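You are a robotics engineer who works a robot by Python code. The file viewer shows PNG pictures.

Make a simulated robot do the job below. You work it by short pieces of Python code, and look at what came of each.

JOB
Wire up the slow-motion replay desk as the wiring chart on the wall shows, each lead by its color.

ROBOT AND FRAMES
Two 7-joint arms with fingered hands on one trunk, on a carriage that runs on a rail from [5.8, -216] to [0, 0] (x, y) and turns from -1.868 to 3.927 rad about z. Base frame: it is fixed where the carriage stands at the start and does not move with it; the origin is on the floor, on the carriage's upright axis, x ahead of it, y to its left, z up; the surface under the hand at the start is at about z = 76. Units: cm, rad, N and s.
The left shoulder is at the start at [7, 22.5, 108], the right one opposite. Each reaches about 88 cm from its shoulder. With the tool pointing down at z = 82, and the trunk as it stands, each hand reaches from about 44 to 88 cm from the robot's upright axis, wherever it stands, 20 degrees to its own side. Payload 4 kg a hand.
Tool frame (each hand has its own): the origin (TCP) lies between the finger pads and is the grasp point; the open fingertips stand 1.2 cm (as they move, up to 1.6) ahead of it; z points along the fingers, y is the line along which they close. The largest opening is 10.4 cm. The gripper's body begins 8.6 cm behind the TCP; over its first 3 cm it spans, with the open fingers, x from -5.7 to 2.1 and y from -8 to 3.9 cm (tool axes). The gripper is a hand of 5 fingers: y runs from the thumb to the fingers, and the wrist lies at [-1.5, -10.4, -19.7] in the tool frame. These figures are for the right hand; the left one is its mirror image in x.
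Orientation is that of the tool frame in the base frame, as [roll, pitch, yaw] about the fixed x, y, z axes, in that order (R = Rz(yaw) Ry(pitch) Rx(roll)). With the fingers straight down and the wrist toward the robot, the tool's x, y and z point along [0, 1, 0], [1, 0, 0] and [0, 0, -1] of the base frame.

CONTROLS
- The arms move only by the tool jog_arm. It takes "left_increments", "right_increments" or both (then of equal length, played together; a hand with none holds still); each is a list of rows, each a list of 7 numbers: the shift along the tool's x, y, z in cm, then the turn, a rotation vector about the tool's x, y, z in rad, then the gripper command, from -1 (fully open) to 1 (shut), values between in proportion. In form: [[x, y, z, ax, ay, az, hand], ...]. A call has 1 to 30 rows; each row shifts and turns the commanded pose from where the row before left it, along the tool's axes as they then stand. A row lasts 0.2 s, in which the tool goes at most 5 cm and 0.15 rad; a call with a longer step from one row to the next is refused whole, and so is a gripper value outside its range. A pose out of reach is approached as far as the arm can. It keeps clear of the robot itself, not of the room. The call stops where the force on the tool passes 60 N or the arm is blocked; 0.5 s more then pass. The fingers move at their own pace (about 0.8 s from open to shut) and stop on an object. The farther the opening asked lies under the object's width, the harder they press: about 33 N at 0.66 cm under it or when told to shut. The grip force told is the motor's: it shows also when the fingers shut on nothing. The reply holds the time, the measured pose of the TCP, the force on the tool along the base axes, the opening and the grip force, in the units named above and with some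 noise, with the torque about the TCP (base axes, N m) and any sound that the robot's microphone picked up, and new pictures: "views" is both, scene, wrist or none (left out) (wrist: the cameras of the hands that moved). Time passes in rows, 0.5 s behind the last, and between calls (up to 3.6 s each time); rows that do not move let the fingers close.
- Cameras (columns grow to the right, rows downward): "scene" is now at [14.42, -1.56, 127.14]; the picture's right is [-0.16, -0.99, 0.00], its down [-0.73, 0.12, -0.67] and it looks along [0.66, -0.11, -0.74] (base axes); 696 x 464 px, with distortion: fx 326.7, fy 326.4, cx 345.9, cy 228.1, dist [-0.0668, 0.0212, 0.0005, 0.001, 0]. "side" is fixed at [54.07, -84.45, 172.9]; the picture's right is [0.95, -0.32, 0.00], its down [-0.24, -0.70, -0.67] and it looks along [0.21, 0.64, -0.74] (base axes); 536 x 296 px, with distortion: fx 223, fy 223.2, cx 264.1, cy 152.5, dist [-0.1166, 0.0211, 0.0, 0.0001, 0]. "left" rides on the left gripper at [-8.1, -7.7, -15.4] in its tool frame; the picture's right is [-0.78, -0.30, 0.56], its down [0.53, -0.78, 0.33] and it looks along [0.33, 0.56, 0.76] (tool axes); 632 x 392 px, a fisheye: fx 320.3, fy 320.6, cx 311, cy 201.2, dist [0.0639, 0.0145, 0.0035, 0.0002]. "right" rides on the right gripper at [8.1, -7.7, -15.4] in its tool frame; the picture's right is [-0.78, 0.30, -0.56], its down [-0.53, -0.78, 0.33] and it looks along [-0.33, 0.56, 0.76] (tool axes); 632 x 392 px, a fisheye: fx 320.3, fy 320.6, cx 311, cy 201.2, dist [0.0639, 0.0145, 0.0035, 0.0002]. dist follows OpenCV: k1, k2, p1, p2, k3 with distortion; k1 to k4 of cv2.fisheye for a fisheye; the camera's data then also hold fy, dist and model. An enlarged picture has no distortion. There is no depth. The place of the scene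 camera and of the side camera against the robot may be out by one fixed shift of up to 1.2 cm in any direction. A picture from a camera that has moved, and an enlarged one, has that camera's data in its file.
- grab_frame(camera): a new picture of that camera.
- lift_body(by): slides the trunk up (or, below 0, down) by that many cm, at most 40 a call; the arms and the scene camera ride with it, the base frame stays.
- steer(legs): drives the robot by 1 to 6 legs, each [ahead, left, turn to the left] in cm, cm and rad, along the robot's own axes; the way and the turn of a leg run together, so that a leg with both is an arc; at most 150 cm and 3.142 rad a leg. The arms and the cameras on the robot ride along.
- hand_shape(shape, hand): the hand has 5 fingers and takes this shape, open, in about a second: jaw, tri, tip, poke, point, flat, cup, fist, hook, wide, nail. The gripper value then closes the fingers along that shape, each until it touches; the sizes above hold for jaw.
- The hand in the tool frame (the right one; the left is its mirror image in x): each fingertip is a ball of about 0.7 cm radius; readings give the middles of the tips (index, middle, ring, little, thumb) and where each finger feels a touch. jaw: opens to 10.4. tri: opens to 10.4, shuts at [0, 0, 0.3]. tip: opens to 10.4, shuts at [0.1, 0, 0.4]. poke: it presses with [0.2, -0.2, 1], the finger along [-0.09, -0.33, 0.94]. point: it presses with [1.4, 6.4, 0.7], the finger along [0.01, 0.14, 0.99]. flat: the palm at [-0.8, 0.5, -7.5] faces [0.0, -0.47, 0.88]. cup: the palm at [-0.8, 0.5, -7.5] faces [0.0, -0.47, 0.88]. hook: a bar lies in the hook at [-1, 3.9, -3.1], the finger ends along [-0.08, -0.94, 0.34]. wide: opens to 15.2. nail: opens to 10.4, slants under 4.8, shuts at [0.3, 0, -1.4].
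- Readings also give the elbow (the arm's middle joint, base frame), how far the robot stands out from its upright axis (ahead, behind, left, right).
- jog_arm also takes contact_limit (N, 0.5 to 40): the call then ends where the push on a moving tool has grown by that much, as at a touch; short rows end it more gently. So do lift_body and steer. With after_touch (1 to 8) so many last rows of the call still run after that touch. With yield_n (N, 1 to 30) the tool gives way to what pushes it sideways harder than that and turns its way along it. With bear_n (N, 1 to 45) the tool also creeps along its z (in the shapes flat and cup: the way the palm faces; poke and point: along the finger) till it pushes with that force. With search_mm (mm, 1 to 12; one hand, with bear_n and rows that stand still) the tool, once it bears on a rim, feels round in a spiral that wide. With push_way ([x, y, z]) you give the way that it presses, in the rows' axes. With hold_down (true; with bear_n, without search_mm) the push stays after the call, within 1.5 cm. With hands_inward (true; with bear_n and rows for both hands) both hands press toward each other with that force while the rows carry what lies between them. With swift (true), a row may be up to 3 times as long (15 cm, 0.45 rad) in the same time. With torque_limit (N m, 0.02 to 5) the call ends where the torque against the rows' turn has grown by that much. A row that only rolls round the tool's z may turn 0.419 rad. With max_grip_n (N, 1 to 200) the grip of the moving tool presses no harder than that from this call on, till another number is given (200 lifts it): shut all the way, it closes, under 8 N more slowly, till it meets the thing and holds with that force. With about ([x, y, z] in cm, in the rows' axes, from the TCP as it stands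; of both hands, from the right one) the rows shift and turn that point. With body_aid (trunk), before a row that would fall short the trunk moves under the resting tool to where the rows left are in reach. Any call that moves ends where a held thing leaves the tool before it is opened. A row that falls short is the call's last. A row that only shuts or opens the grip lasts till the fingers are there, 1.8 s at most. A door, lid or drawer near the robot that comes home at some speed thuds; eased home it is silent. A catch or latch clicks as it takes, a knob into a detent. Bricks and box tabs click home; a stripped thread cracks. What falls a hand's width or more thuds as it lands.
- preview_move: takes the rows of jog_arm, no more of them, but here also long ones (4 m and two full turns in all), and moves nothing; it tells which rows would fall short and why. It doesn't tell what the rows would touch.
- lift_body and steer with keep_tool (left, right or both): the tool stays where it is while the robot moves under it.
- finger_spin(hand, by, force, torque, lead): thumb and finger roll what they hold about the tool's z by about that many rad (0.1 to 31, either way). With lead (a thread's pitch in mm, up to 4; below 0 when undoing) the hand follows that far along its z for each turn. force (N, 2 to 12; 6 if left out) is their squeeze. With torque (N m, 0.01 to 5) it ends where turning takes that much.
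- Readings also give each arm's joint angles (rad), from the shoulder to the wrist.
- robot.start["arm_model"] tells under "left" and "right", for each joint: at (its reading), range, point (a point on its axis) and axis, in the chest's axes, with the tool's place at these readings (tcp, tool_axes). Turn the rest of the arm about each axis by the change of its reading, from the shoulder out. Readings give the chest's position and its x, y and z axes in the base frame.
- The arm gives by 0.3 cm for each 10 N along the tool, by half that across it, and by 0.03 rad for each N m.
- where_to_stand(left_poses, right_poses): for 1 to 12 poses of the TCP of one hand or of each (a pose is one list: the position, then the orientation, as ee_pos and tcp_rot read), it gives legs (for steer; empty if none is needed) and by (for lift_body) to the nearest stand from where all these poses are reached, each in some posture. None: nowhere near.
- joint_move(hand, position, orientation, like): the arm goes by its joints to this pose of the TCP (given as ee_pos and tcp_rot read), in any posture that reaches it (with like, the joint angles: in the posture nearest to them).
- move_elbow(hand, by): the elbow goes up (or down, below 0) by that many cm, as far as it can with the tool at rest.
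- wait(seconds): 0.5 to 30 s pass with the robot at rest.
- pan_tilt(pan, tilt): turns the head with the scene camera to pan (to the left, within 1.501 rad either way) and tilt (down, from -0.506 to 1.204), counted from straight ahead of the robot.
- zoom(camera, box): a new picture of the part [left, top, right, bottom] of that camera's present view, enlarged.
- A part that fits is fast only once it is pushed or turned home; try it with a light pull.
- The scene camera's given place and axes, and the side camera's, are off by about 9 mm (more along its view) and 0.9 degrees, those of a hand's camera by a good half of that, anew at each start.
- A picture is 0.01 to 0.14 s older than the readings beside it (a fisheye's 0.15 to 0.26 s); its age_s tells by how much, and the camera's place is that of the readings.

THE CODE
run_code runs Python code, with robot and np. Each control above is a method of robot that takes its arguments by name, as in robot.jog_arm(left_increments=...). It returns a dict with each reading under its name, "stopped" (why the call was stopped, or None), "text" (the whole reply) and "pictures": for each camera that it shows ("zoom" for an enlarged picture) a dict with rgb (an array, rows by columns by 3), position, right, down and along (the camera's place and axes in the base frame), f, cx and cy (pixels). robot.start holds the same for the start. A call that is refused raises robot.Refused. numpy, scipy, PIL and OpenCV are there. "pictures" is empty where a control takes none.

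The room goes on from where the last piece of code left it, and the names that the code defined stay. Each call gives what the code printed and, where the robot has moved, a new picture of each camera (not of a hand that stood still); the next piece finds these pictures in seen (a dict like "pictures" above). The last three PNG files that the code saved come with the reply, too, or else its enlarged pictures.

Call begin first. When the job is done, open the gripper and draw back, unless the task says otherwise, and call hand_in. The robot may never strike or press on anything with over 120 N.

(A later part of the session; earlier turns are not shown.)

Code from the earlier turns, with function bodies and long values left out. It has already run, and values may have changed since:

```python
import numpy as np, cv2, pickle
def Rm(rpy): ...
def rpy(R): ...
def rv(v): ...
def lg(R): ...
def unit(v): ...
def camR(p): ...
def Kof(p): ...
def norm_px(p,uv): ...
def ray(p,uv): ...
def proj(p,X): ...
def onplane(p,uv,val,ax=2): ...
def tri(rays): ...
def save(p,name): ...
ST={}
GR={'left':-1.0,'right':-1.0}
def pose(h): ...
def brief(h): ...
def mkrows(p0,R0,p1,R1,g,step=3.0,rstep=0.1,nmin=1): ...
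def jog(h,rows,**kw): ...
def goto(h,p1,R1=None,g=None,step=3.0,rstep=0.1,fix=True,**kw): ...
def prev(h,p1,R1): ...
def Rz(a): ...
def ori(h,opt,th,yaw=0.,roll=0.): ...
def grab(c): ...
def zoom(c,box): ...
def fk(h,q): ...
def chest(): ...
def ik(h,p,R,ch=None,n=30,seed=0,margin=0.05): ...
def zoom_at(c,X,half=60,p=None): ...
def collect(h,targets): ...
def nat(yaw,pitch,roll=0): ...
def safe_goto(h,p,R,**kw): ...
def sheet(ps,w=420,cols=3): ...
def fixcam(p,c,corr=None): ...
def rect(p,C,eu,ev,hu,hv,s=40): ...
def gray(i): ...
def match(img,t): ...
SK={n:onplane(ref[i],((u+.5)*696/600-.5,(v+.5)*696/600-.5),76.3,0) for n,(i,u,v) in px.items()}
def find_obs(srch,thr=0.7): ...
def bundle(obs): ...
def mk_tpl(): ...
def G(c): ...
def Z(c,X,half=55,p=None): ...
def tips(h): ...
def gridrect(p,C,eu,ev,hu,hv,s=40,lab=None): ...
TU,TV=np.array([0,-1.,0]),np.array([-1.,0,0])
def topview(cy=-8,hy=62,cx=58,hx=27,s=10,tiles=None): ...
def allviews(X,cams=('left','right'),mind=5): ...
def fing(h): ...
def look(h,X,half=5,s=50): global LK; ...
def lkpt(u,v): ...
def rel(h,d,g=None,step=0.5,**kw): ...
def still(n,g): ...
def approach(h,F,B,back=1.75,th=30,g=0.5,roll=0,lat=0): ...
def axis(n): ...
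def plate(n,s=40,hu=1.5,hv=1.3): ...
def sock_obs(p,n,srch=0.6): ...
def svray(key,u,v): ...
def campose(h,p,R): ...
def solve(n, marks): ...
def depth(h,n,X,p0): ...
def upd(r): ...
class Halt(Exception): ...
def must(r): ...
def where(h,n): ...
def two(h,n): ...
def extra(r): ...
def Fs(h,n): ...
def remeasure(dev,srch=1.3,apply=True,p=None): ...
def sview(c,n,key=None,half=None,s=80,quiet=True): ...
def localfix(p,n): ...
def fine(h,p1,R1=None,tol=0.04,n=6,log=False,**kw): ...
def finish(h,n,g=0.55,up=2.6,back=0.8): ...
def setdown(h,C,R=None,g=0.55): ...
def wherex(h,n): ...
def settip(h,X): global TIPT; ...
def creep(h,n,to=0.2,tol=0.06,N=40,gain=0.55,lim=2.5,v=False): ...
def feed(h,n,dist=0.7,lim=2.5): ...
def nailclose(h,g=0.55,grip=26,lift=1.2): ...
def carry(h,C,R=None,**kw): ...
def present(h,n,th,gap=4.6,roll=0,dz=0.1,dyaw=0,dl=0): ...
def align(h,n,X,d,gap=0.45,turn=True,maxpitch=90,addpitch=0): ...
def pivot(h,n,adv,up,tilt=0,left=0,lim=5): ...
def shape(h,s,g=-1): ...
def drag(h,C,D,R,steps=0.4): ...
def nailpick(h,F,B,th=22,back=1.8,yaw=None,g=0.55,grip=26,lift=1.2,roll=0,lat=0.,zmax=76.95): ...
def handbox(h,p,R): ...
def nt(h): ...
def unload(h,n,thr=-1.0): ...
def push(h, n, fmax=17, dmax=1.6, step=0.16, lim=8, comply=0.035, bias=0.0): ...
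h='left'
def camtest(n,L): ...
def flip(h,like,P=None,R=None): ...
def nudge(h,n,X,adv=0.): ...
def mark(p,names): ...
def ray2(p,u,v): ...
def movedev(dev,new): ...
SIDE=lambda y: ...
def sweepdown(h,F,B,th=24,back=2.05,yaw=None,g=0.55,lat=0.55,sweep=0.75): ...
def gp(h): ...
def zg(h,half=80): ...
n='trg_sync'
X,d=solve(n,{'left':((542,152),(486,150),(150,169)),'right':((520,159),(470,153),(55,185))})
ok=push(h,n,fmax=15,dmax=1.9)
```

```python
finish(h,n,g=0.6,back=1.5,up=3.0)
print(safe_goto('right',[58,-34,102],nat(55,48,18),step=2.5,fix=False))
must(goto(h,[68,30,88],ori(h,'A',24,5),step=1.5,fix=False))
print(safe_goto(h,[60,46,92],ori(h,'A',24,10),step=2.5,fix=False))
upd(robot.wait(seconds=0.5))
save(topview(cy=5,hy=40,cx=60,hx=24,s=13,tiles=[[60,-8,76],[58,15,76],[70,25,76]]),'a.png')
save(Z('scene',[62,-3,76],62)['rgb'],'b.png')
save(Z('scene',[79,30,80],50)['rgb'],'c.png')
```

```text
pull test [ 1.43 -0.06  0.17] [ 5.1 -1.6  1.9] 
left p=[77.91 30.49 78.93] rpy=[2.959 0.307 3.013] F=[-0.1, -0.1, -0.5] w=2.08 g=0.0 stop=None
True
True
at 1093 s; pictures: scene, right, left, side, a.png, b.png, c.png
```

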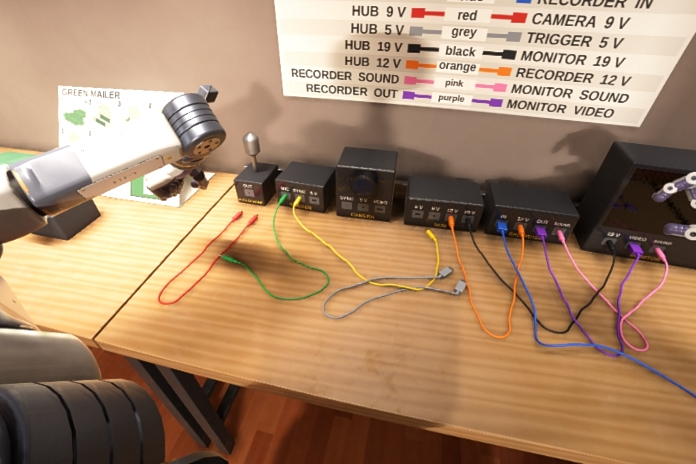

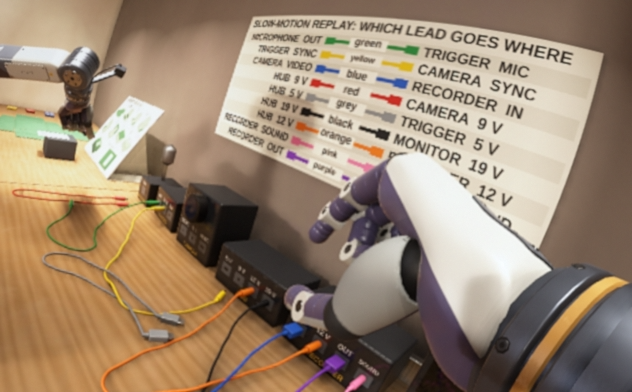

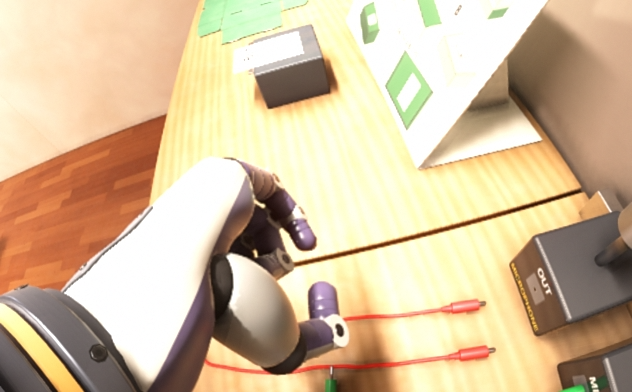

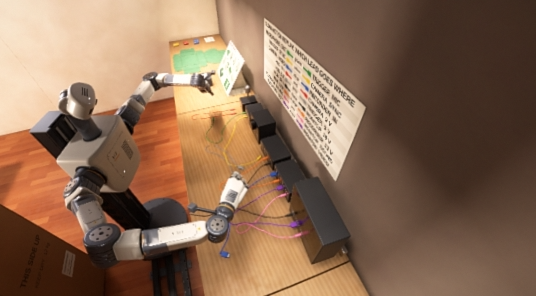

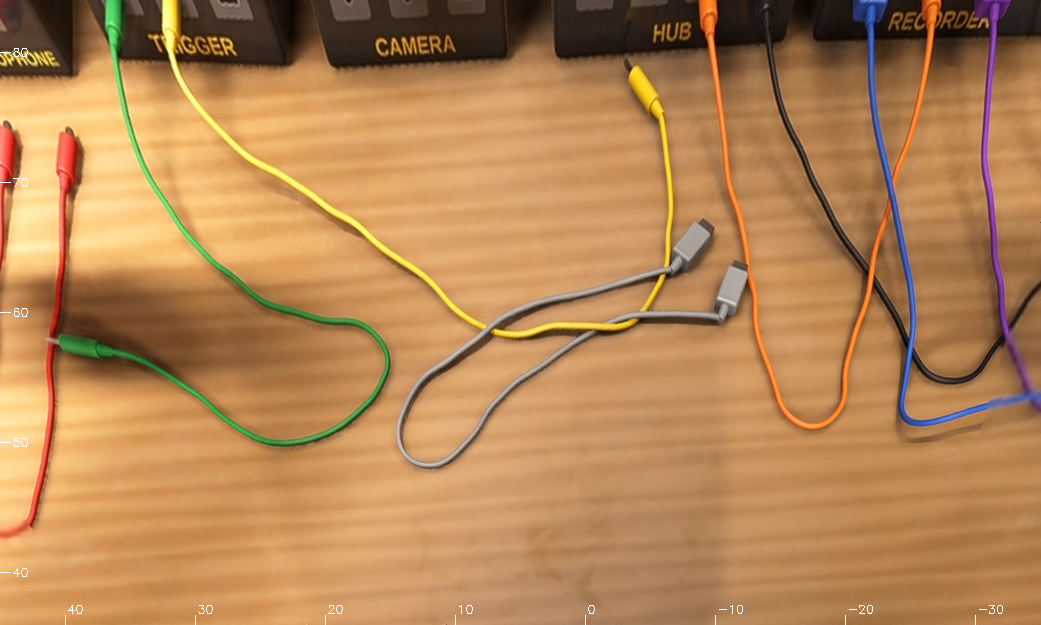

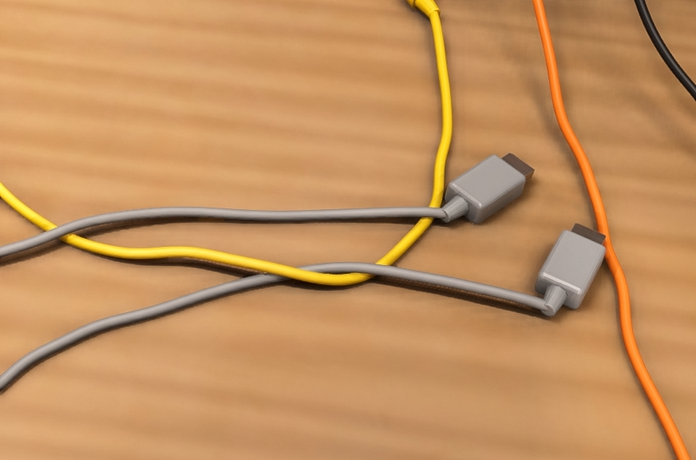

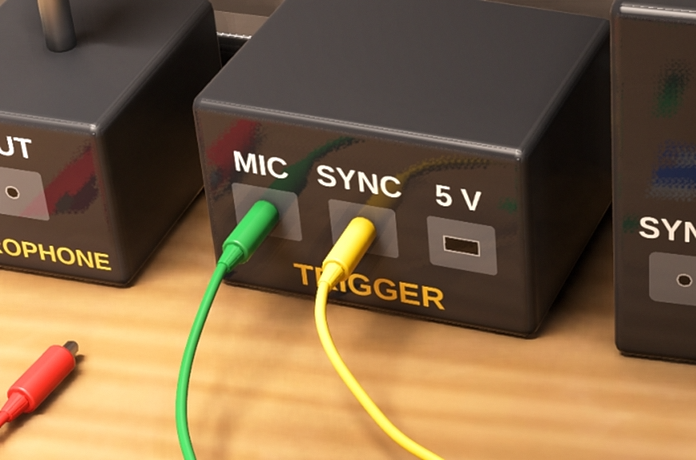

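```python
ps=Z('scene',[70,-5,76.5],50)
save(gridrect(ps,np.array([70,-5,76.35]),TU,TV,10,10,30),'a.png')
for yaw in (15,-15,-45):
    print(yaw,prev(h,[72,-6,77],ori(h,'A',15,yaw))['text'].split('\n')[0][:150])
print(prev(h,[65,-8.3,76.6],ori(h,'A',30,-45))['text'].split('\n')[0][:150])
```

```text
15 left hand would fall short: row 13 (row 13: the arm is stretched; short by 0.7 cm and 0.0 rad; the last pose is in reach with the trunk moved by -5.0 
-15 every row is in reach
-45 every row is in reach
every row is in reach
at 1093 s; pictures: scene, side, a.png
```

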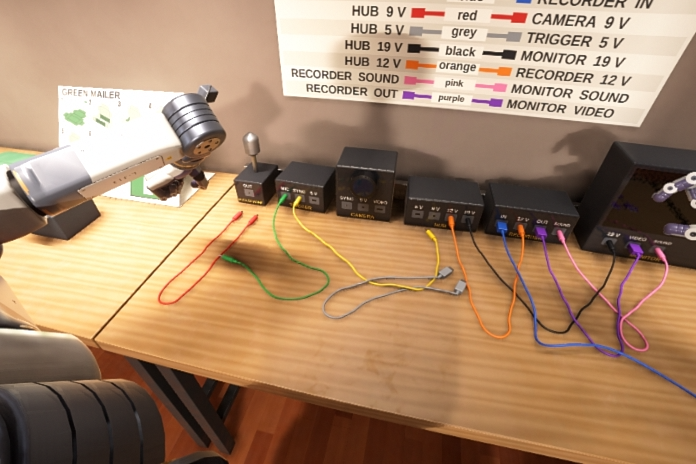

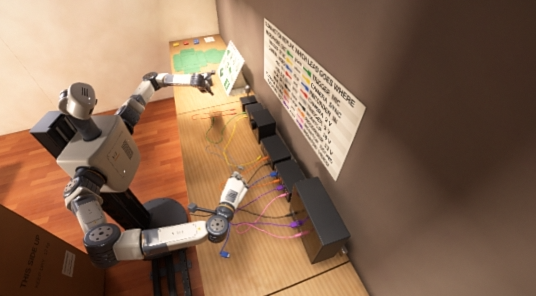

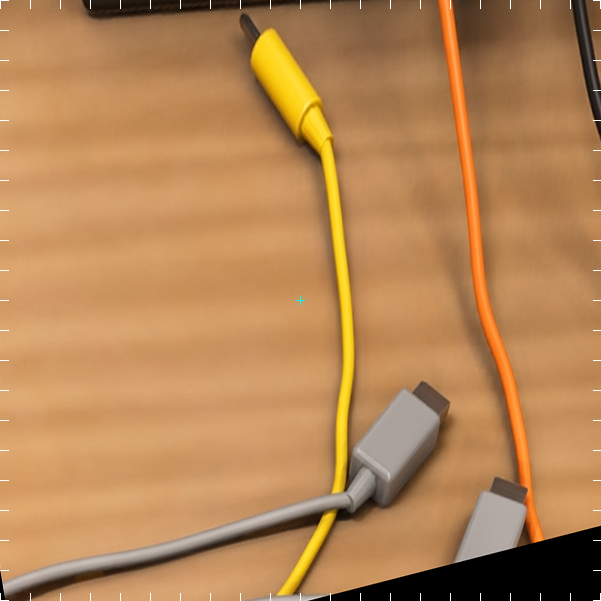

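```python
shape(h,'poke',-1)
R=ori(h,'A',12,-15)
print(safe_goto(h,[62,20,90],ori(h,'A',15,0),g=-1,step=3,fix=False))
print(safe_goto(h,[68.5,-5,82],R,g=-1,step=2.5,fix=False)); upd(robot.wait(seconds=0.5))
save(look(h,[72,-6,76.3],5,50),'a.png'); print(np.array(tips(h)))
```

```text
True
True
[[68.842 -4.991 81.748]
 [66.737 -4.803 86.411]
 [64.905 -4.699 86.893]
 [63.632 -4.505 87.298]
 [68.175 -5.206 86.162]]
at 1101 s; pictures: scene, left, side, a.png
```

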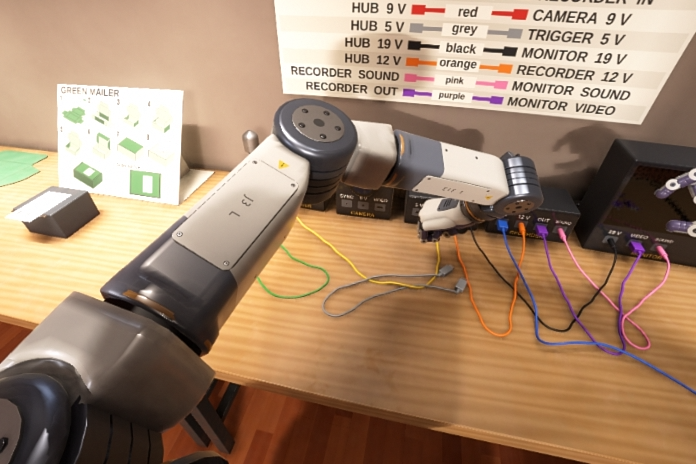

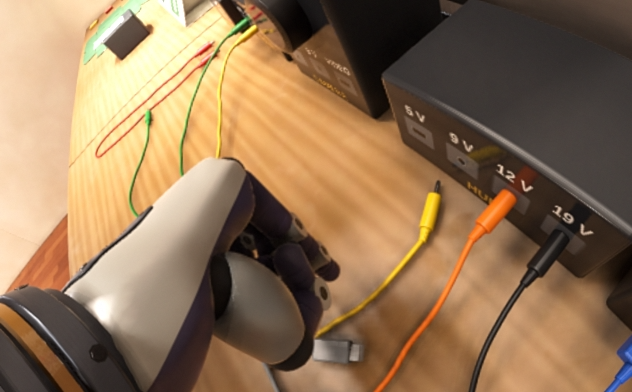

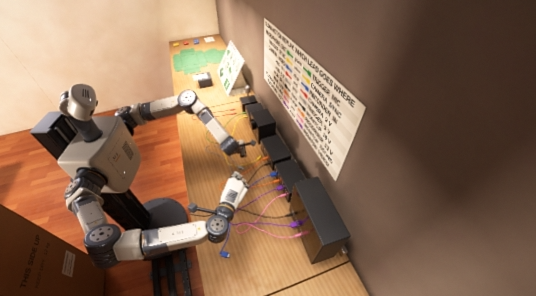

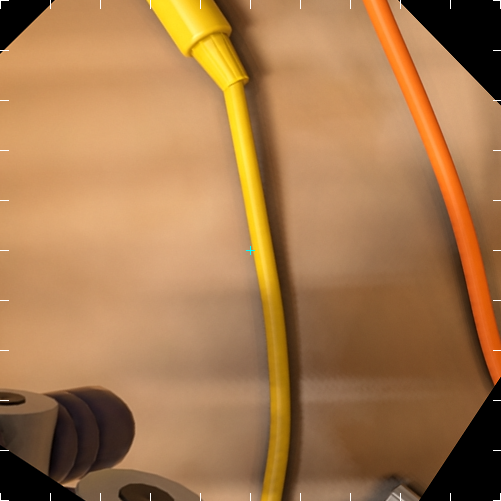

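```python
drag(h,[72.3,-6.45],[(-1.5,7.5)],R); upd(robot.wait(seconds=0.5))
save(look(h,[71,-1.5,76.4],9,30),'a.png')
```

```text
[72.286 -6.379 77.112]
[70.871  1.239 77.086] None
at 1112 s; pictures: scene, left, side, a.png
```

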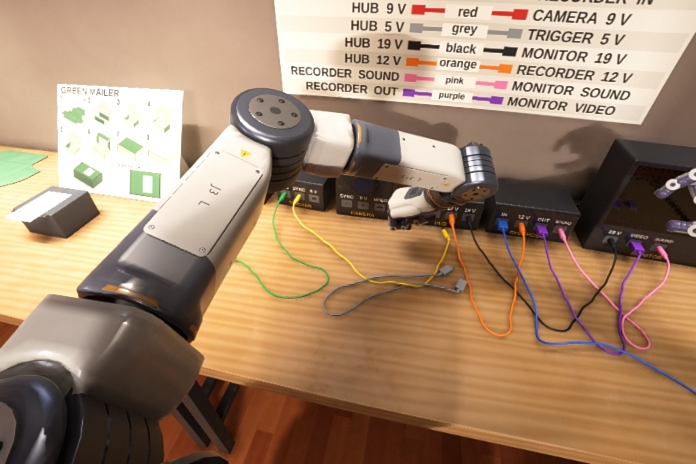

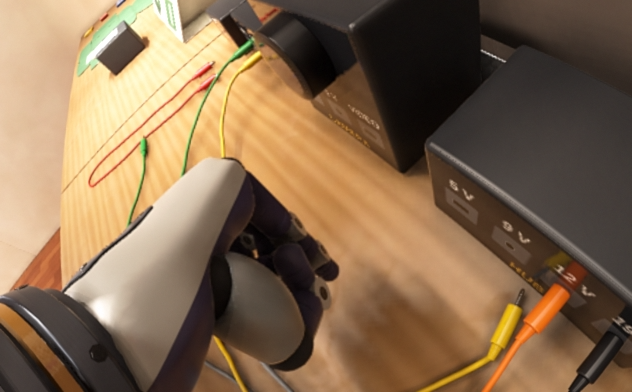

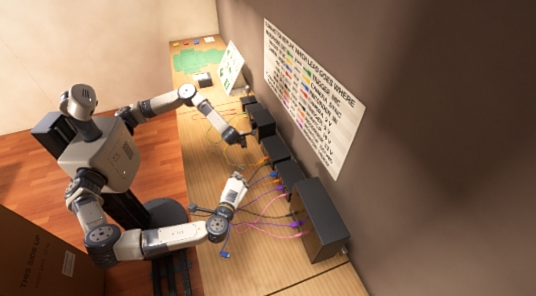

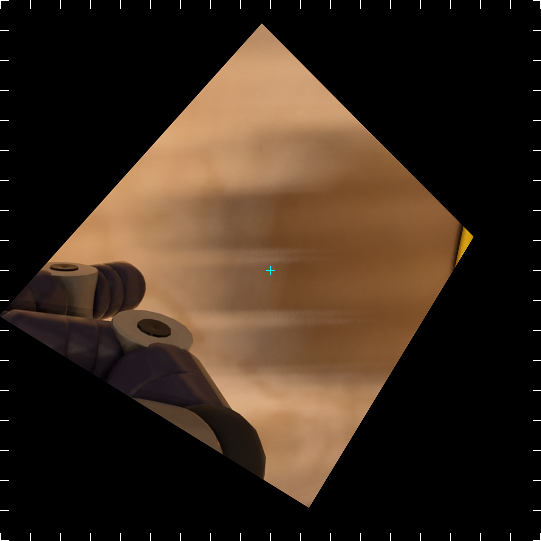

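```python
print(safe_goto(h,[68,-7,82.5],R,g=-1,step=2,fix=False)); upd(robot.wait(seconds=0.5))
X=np.array([70,-8,76.3]); a_=Z(h,X,130); LK=(X,9,32,a_); save(gridrect(a_,X,TU,TV,9,9,32),'a.png')
```

```text
True
at 1114 s; pictures: scene, left, side, a.png
```

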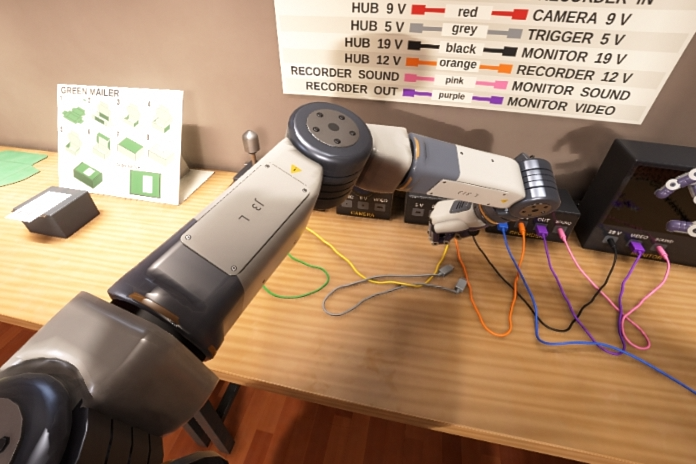

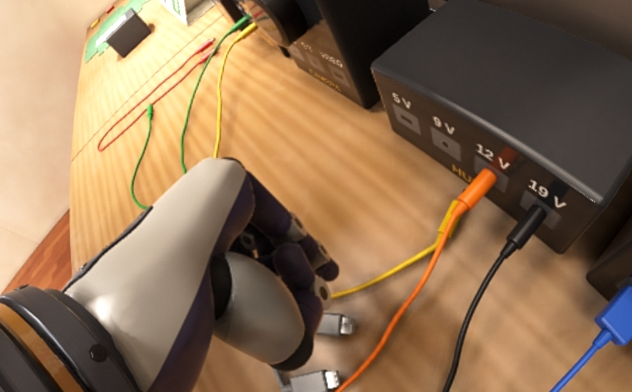

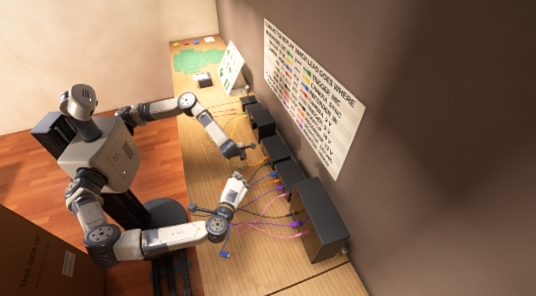

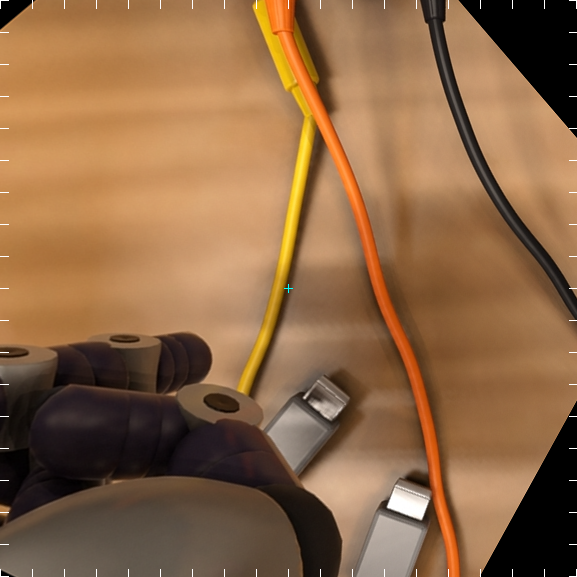

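```python
def fdown(h,C,R):
    ft=np.array(ST[h+'_fingertips'][0]); C=np.array([C[0],C[1],77.8])
    must(goto(h,C+[0,0,1.5]-R@ft,R,fix=False)); must(goto(h,C-R@ft,R,step=0.6,fix=False,contact_limit=3))
    rel(h,[0,0,-1.4],step=0.1,contact_limit=2.5); print(tips(h)[0])
def fslide(h,dd,steps=0.4,n=1.5):
    p,R_=pose(h); r=jog(h,still(2,GR[h])+mkrows(p,R_,p+[dd[0],dd[1],0],R_,GR[h],steps),bear_n=n,push_way=list(R_.T@[0,0,-1.])); print(tips(h)[0],r['stopped'],ST[h+'_touch'][0])
fdown(h,[70.7,-9.2],R); fslide(h,(-0.5,8)); upd(robot.wait(seconds=0.5))
X=np.array([70,-3,76.3]); a_=Z(h,X,150); LK=(X,9,32,a_); save(gridrect(a_,X,TU,TV,9,9,32),'a.png')
```

```text
[70.717 -9.205 76.819]
Traceback (most recent call last):
  File "code155", line 7, in <module>
    fdown(h,[70.7,-9.2],R); fslide(h,(-0.5,8)); upd(robot.wait(seconds=0.5))
                            ~~~~~~^^^^^^^^^^^^
  File "code155", line 6, in fslide
    p,R_=pose(h); r=jog(h,still(2,GR[h])+mkrows(p,R_,p+[dd[0],dd[1],0],R_,GR[h],steps),bear_n=n,push_way=list(R_.T@[0,0,-1.])); print(tips(h)[0],r['stopped'],ST[h+'_touch'][0])
                                                                                                                                                              ~~~~~~~~~~~~~~^^^
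TypeError: 'NoneType' object is not subscriptable
at 1124 s; pictures: scene, left, side
```

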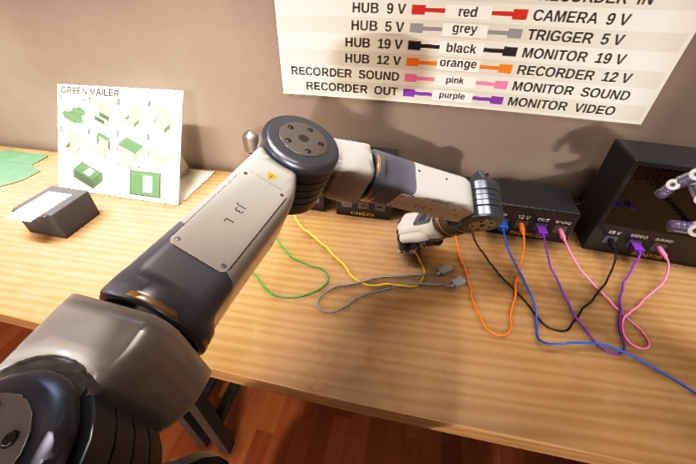

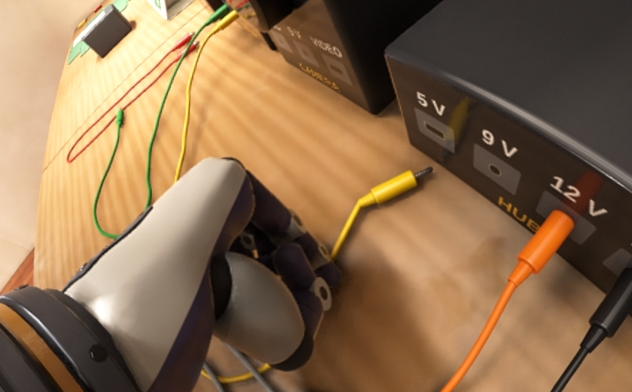

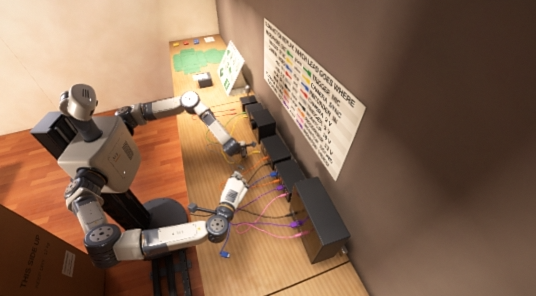

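```python
def fslide(h,dd,steps=0.4,n=1.5):
    p,R_=pose(h); r=jog(h,still(2,GR[h])+mkrows(p,R_,p+[dd[0],dd[1],0],R_,GR[h],steps),bear_n=n,push_way=list(R_.T@[0,0,-1.])); print(tips(h)[0],r['stopped'],ST[h+'_touch'])
print(tips(h)[0])
fslide(h,(-4.5,6.5)); upd(robot.wait(seconds=0.5))
X=np.array([70,3,76.3]); a_=Z(h,X,150); LK=(X,9,32,a_); save(gridrect(a_,X,TU,TV,9,9,32),'a.png')
```

```text
[70.187 -1.68  76.948]
[65.682  5.261 77.072] None None
at 1130 s; pictures: scene, left, side, a.png
```

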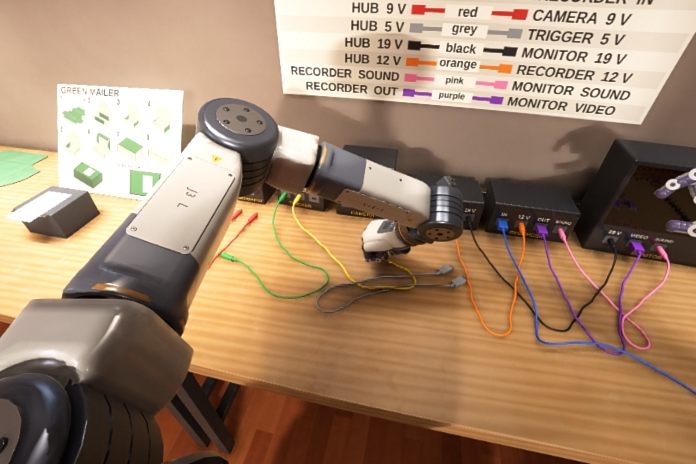

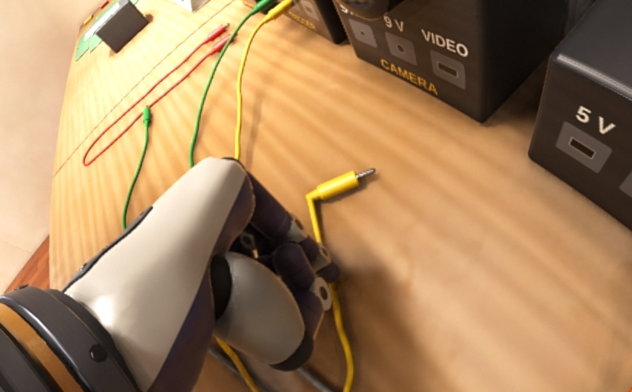

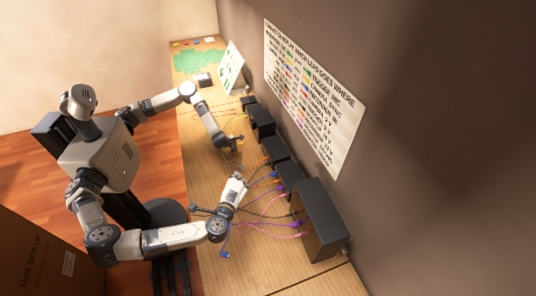

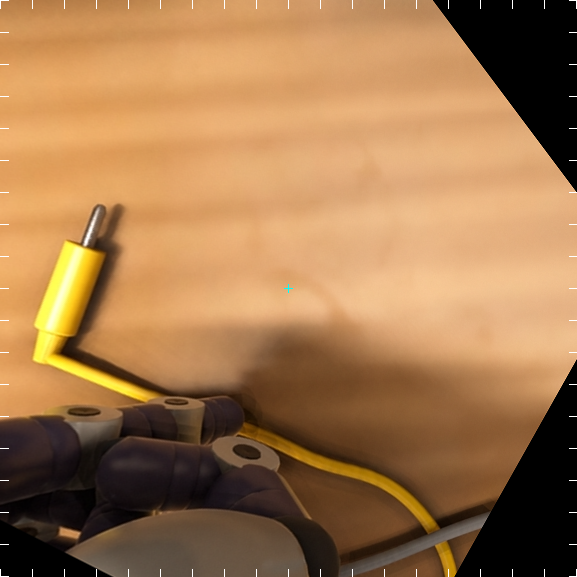

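```python
rel(h,[0,0,5.5],step=1); shape(h,'nail',0.55)
print(safe_goto(h,[66,9.5,82.6],ori(h,'A',25,-10),g=0.55,step=1.5,fix=False)); upd(robot.wait(seconds=0.5))
save(look(h,[70,9,76.7],7,40),'a.png')
```

```text
True
at 1136 s; pictures: scene, left, side, a.png
```

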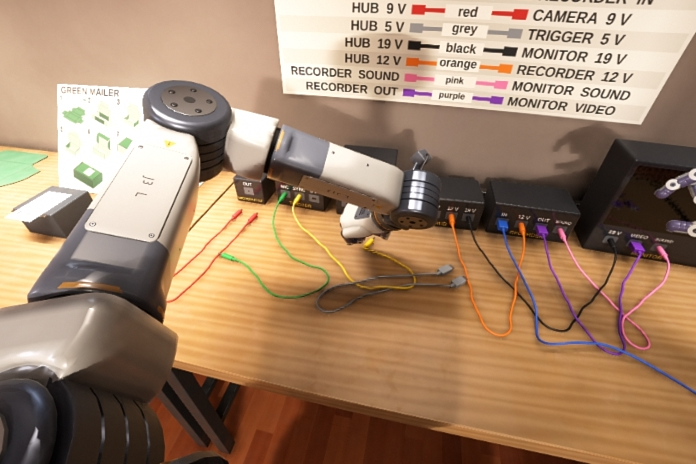

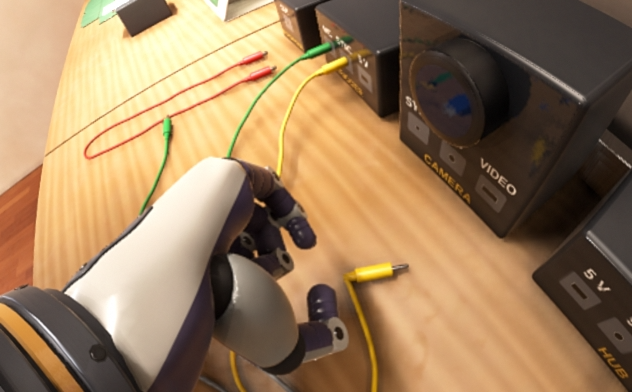

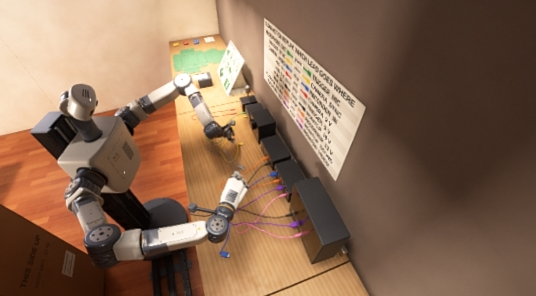

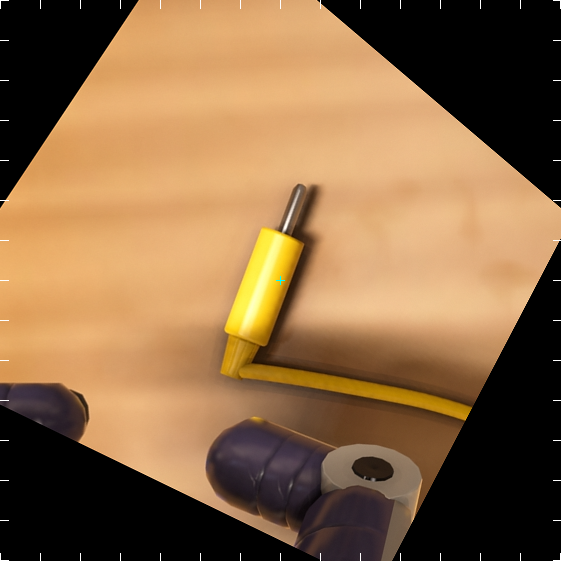

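```python
F=lkpt(282,235); B=lkpt(246,339); print(F,B)
C=nailpick(h,F,B,th=27,back=2.0,yaw=-14,g=0.55,lat=0.1); zg(h)
```

```text
[71.125  8.95  76.7  ] [68.525  9.85  76.7  ]
yaw -19.1 down [76.642 76.852] [[0.35, 1.68, -0.79], None, None, None, [0.19, -2.17, -0.69]]
0.56 [-0.37, 0.83, -1.43] [-0.3, -1.3, -1.57] touch=[[-0.26, 0.36, -1.24], None, None, None, [-0.36, -0.8, -1.15]]
left p=[69.62  9.76 76.5 ] rpy=[3.137 0.474 2.899] F=[-0.9, -0.9, -1.0] w=0.39 g=11.6 stop=None [-0.53, 0.84, -1.33] [-0.33, -1.29, -1.46] touch=[[-0.43, 0.38, -1.02], None, None, None, [-0.51, -0.79, -1.14]]
at 1146 s; pictures: scene, left, side, a.png
```

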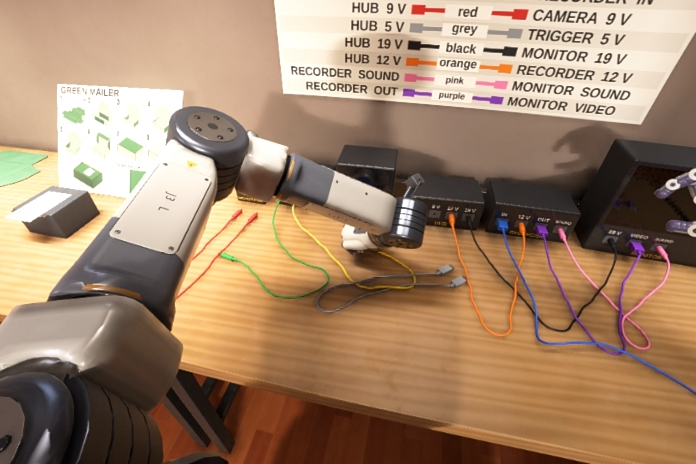

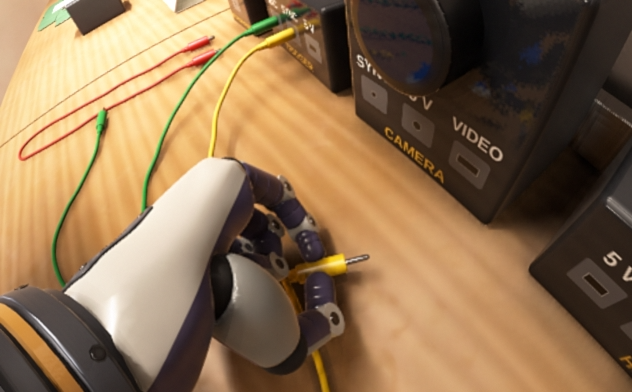

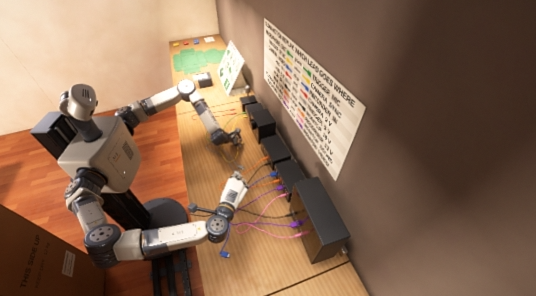

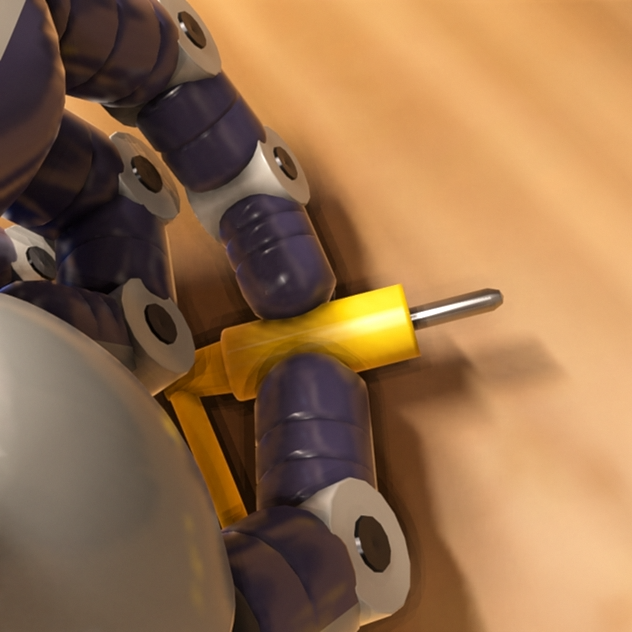

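```python
n='cam_sync'
carry(h,[69,11,80.5]); carry(h,[71.5,16.6,81],ori(h,'A',28,3))
present(h,n,28,gap=4.8,dz=0.4)
print(safe_goto('right',[68,-19,95],nat(62,52,22),step=2.5,fix=False))
upd(robot.wait(seconds=0.5)); two(h,n)
```

```text
left p=[75.   16.97 78.98] rpy=[-3.135  0.49  -3.072] F=[0.0, -0.1, 0.3] w=0.38 g=12.1 stop=None [-0.41, 0.66, -1.32] [-0.33, -1.29, -1.46] touch=[[-0.37, 0.32, -1.02], None, None, None, [-0.5, -0.68, -1.05]]
True
at 1153 s; pictures: scene, right, left, side, a.png
```

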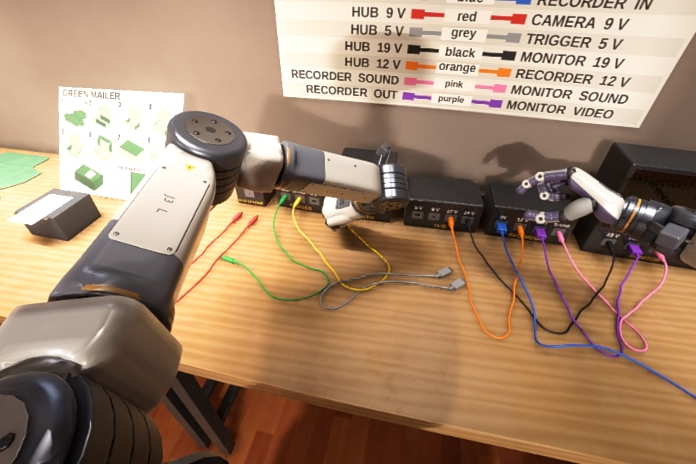

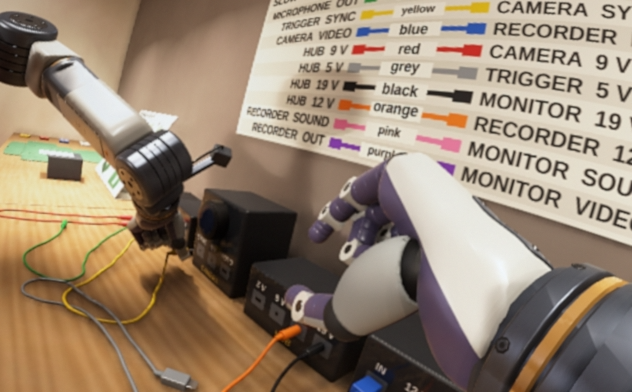

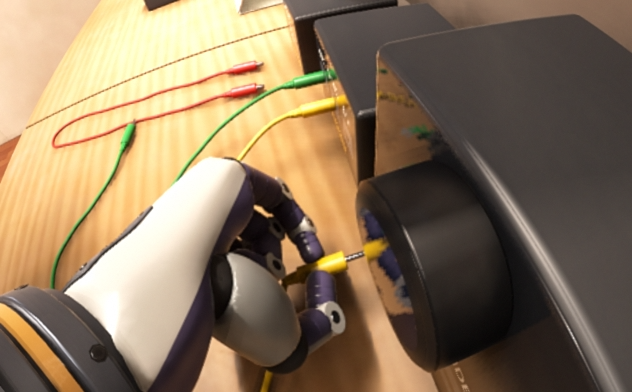

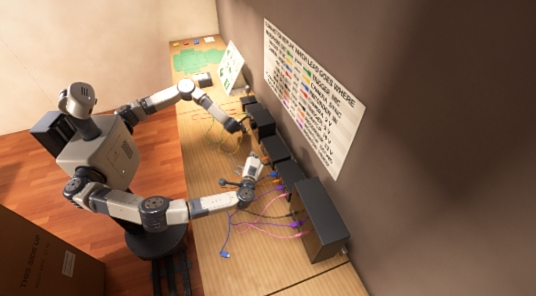

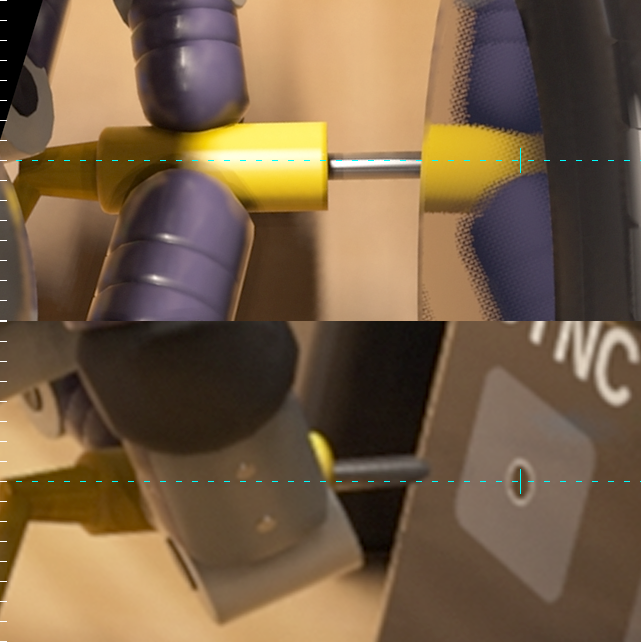

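```python
a,l=axis(n)
pr=Z('right',[77,13,84],60)
im=gridrect(pr,np.array([77,12.9,84.]),a,np.array([0,0,-1.]),7,7,40); save(im,'a.png')
X,d=solve(n,{'left':((545,150),(435,165),(101,171)),'right':((520,161),(431,146),(5,181))})
print(SK['cam_9'],SK['cam_sync'])
```

```text
tip along -1.41 left -0.34 up 0.36 | yaw -1.3 pitch 5.9 res [0.03 0.03]
[79.477 12.952 79.86 ] [79.229 17.134 79.877]
at 1153 s; pictures: a.png
```

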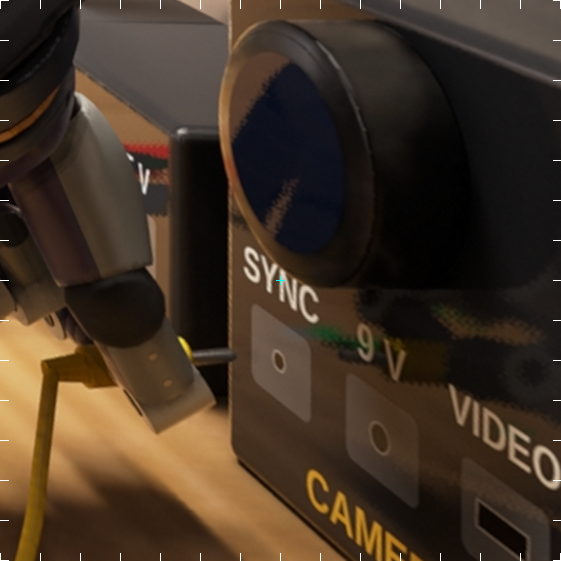

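```python
align(h,n,X,d,gap=0.55,maxpitch=3.5); upd(robot.wait(seconds=0.5)); two(h,n)
```

```text
[-0.7   0.13  0.04] left p=[75.59 17.28 78.82] rpy=[-3.139  0.425 -3.055] F=[0.0, 0.2, 0.0] w=0.4 g=11.3 stop=None
at 1154 s; pictures: scene, left, side, a.png
```

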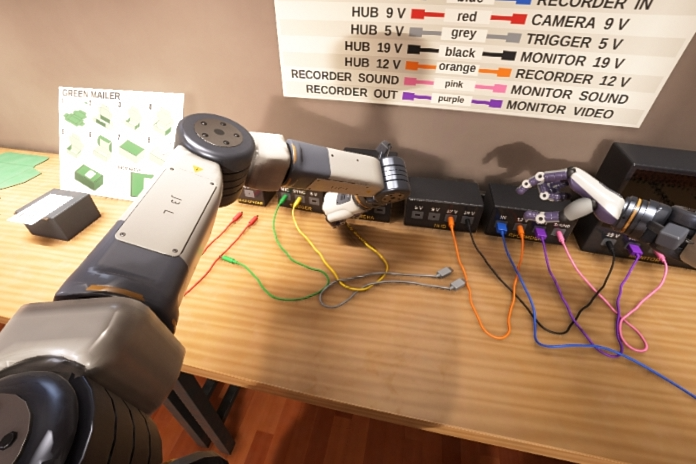

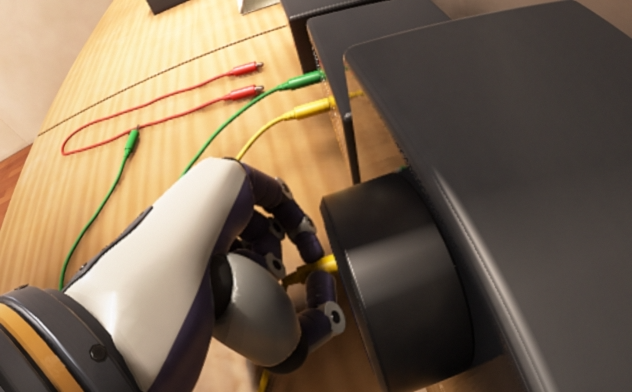

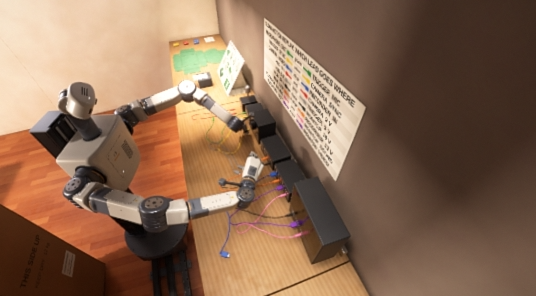

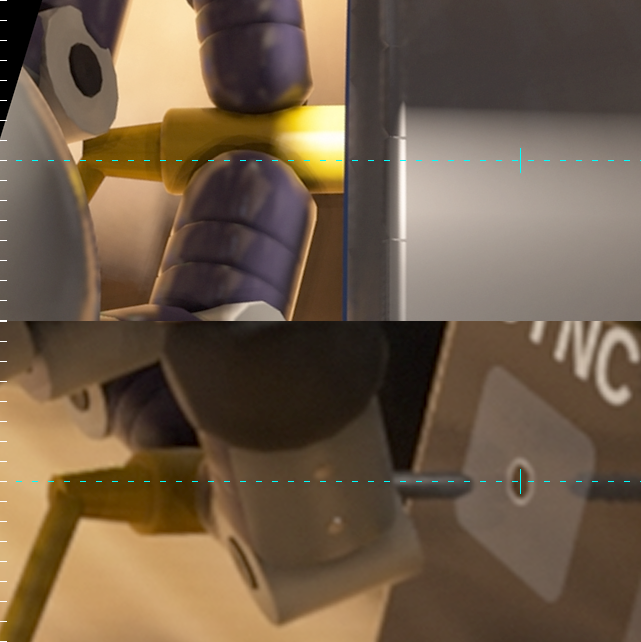

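```python
rel(h,a*0.25+[0,0,0.03]); feed(h,n,0.85); upd(robot.wait(seconds=0.5)); two(h,n)
```

```text
feed [ 0.42  0.15 -0.01] [ 0.4 -1.2  0.5] 0.32 16.0 stopped in row 13 (left hand): the force on the tool changed by as much as was asked; the
at 1158 s; pictures: scene, left, side, a.png
```

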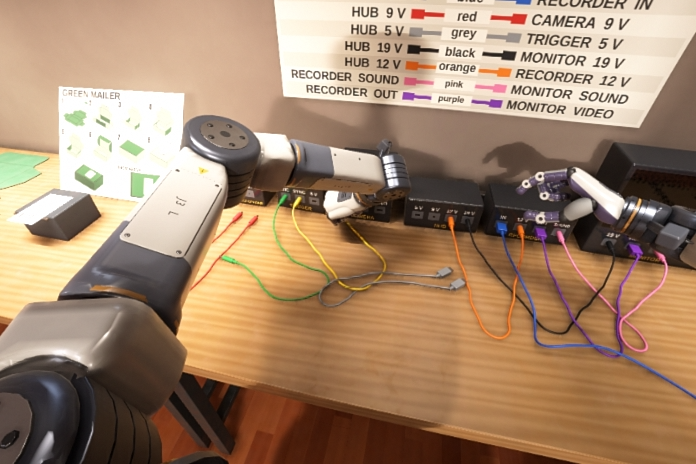

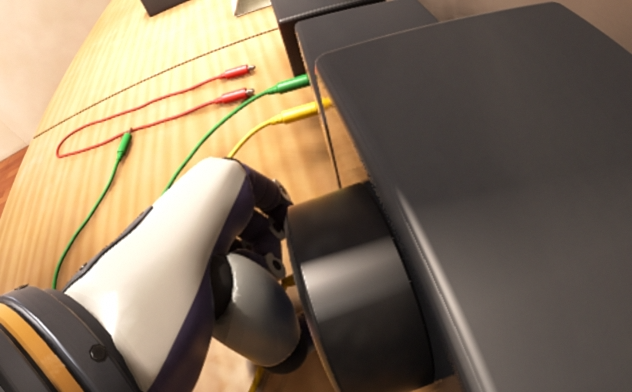

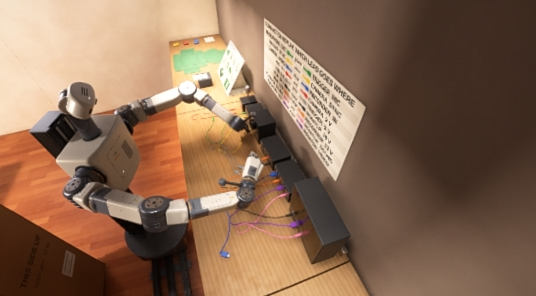

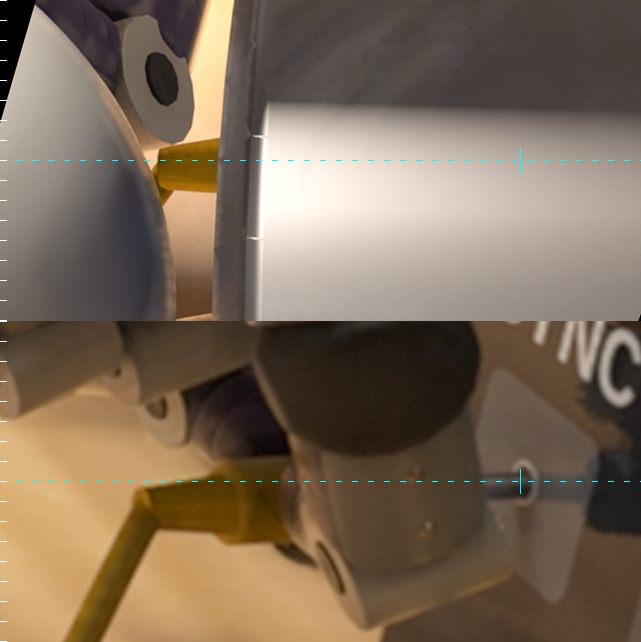

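```python
def pivot(h,n,dth,shift=(0,0,0)):
    a,l=axis(n); p,R=pose(h); Gp=p+R@(nt(h)+[0,0,0.4*(ST[h+'_shape']=='nail')]); T=p+R@TIPT
    R1=rv(-l*np.radians(dth))@R; p1=Gp+np.array(shift)-R1@(R.T@(Gp-p))
    must(jog(h,mkrows(p,R,p1,R1,GR[h],0.15,0.02),contact_limit=5)); settip(h,T)
pivot(h,n,3,(0,0,0.17)); print(brief(h))
ok=push(h,n,fmax=16,dmax=2.0); print(ok); upd(robot.wait(seconds=0.5)); two(h,n)
```

```text
left p=[76.67 17.45 78.89] rpy=[-3.14   0.478 -3.053] F=[-1.2, 0.6, -1.3] w=0.31 g=11.6 stop=None
   [0.54 0.29 0.03] [-1.4 -0.8 -1.5] 0.32 11.8 -0.34 
   [0.56 0.23 0.2 ] [-2.8 -0.8 -1.7] 0.32 26.4 -0.34 
   [0.81 0.23 0.06] [-3.2  0.1 -0.8] 0.32 25.7 -0.34 
   [0.86 0.22 0.08] [-4.3  0.4 -1.1] 0.32 25.8 -0.34 
   [0.9  0.24 0.1 ] [-6.3 -0.  -2.2] 0.32 26.0 -0.34 
   [ 1.06  0.31 -0.06] [-7.6 -0.3 -0.8] 0.32 26.0 -0.34 
   [1.24 0.38 0.06] [-8.8  0.2 -1.4] 0.32 25.8 -0.19 
   [1.21 0.16 0.14] [-11.1  -0.2  -1.9] 0.32 25.5 -0.16 
   [1.46 0.3  0.05] [-8.1 -0.9 -0.2] 0.32 25.8 -0.16 heard: snap
True
at 1172 s; pictures: scene, left, side, a.png
```

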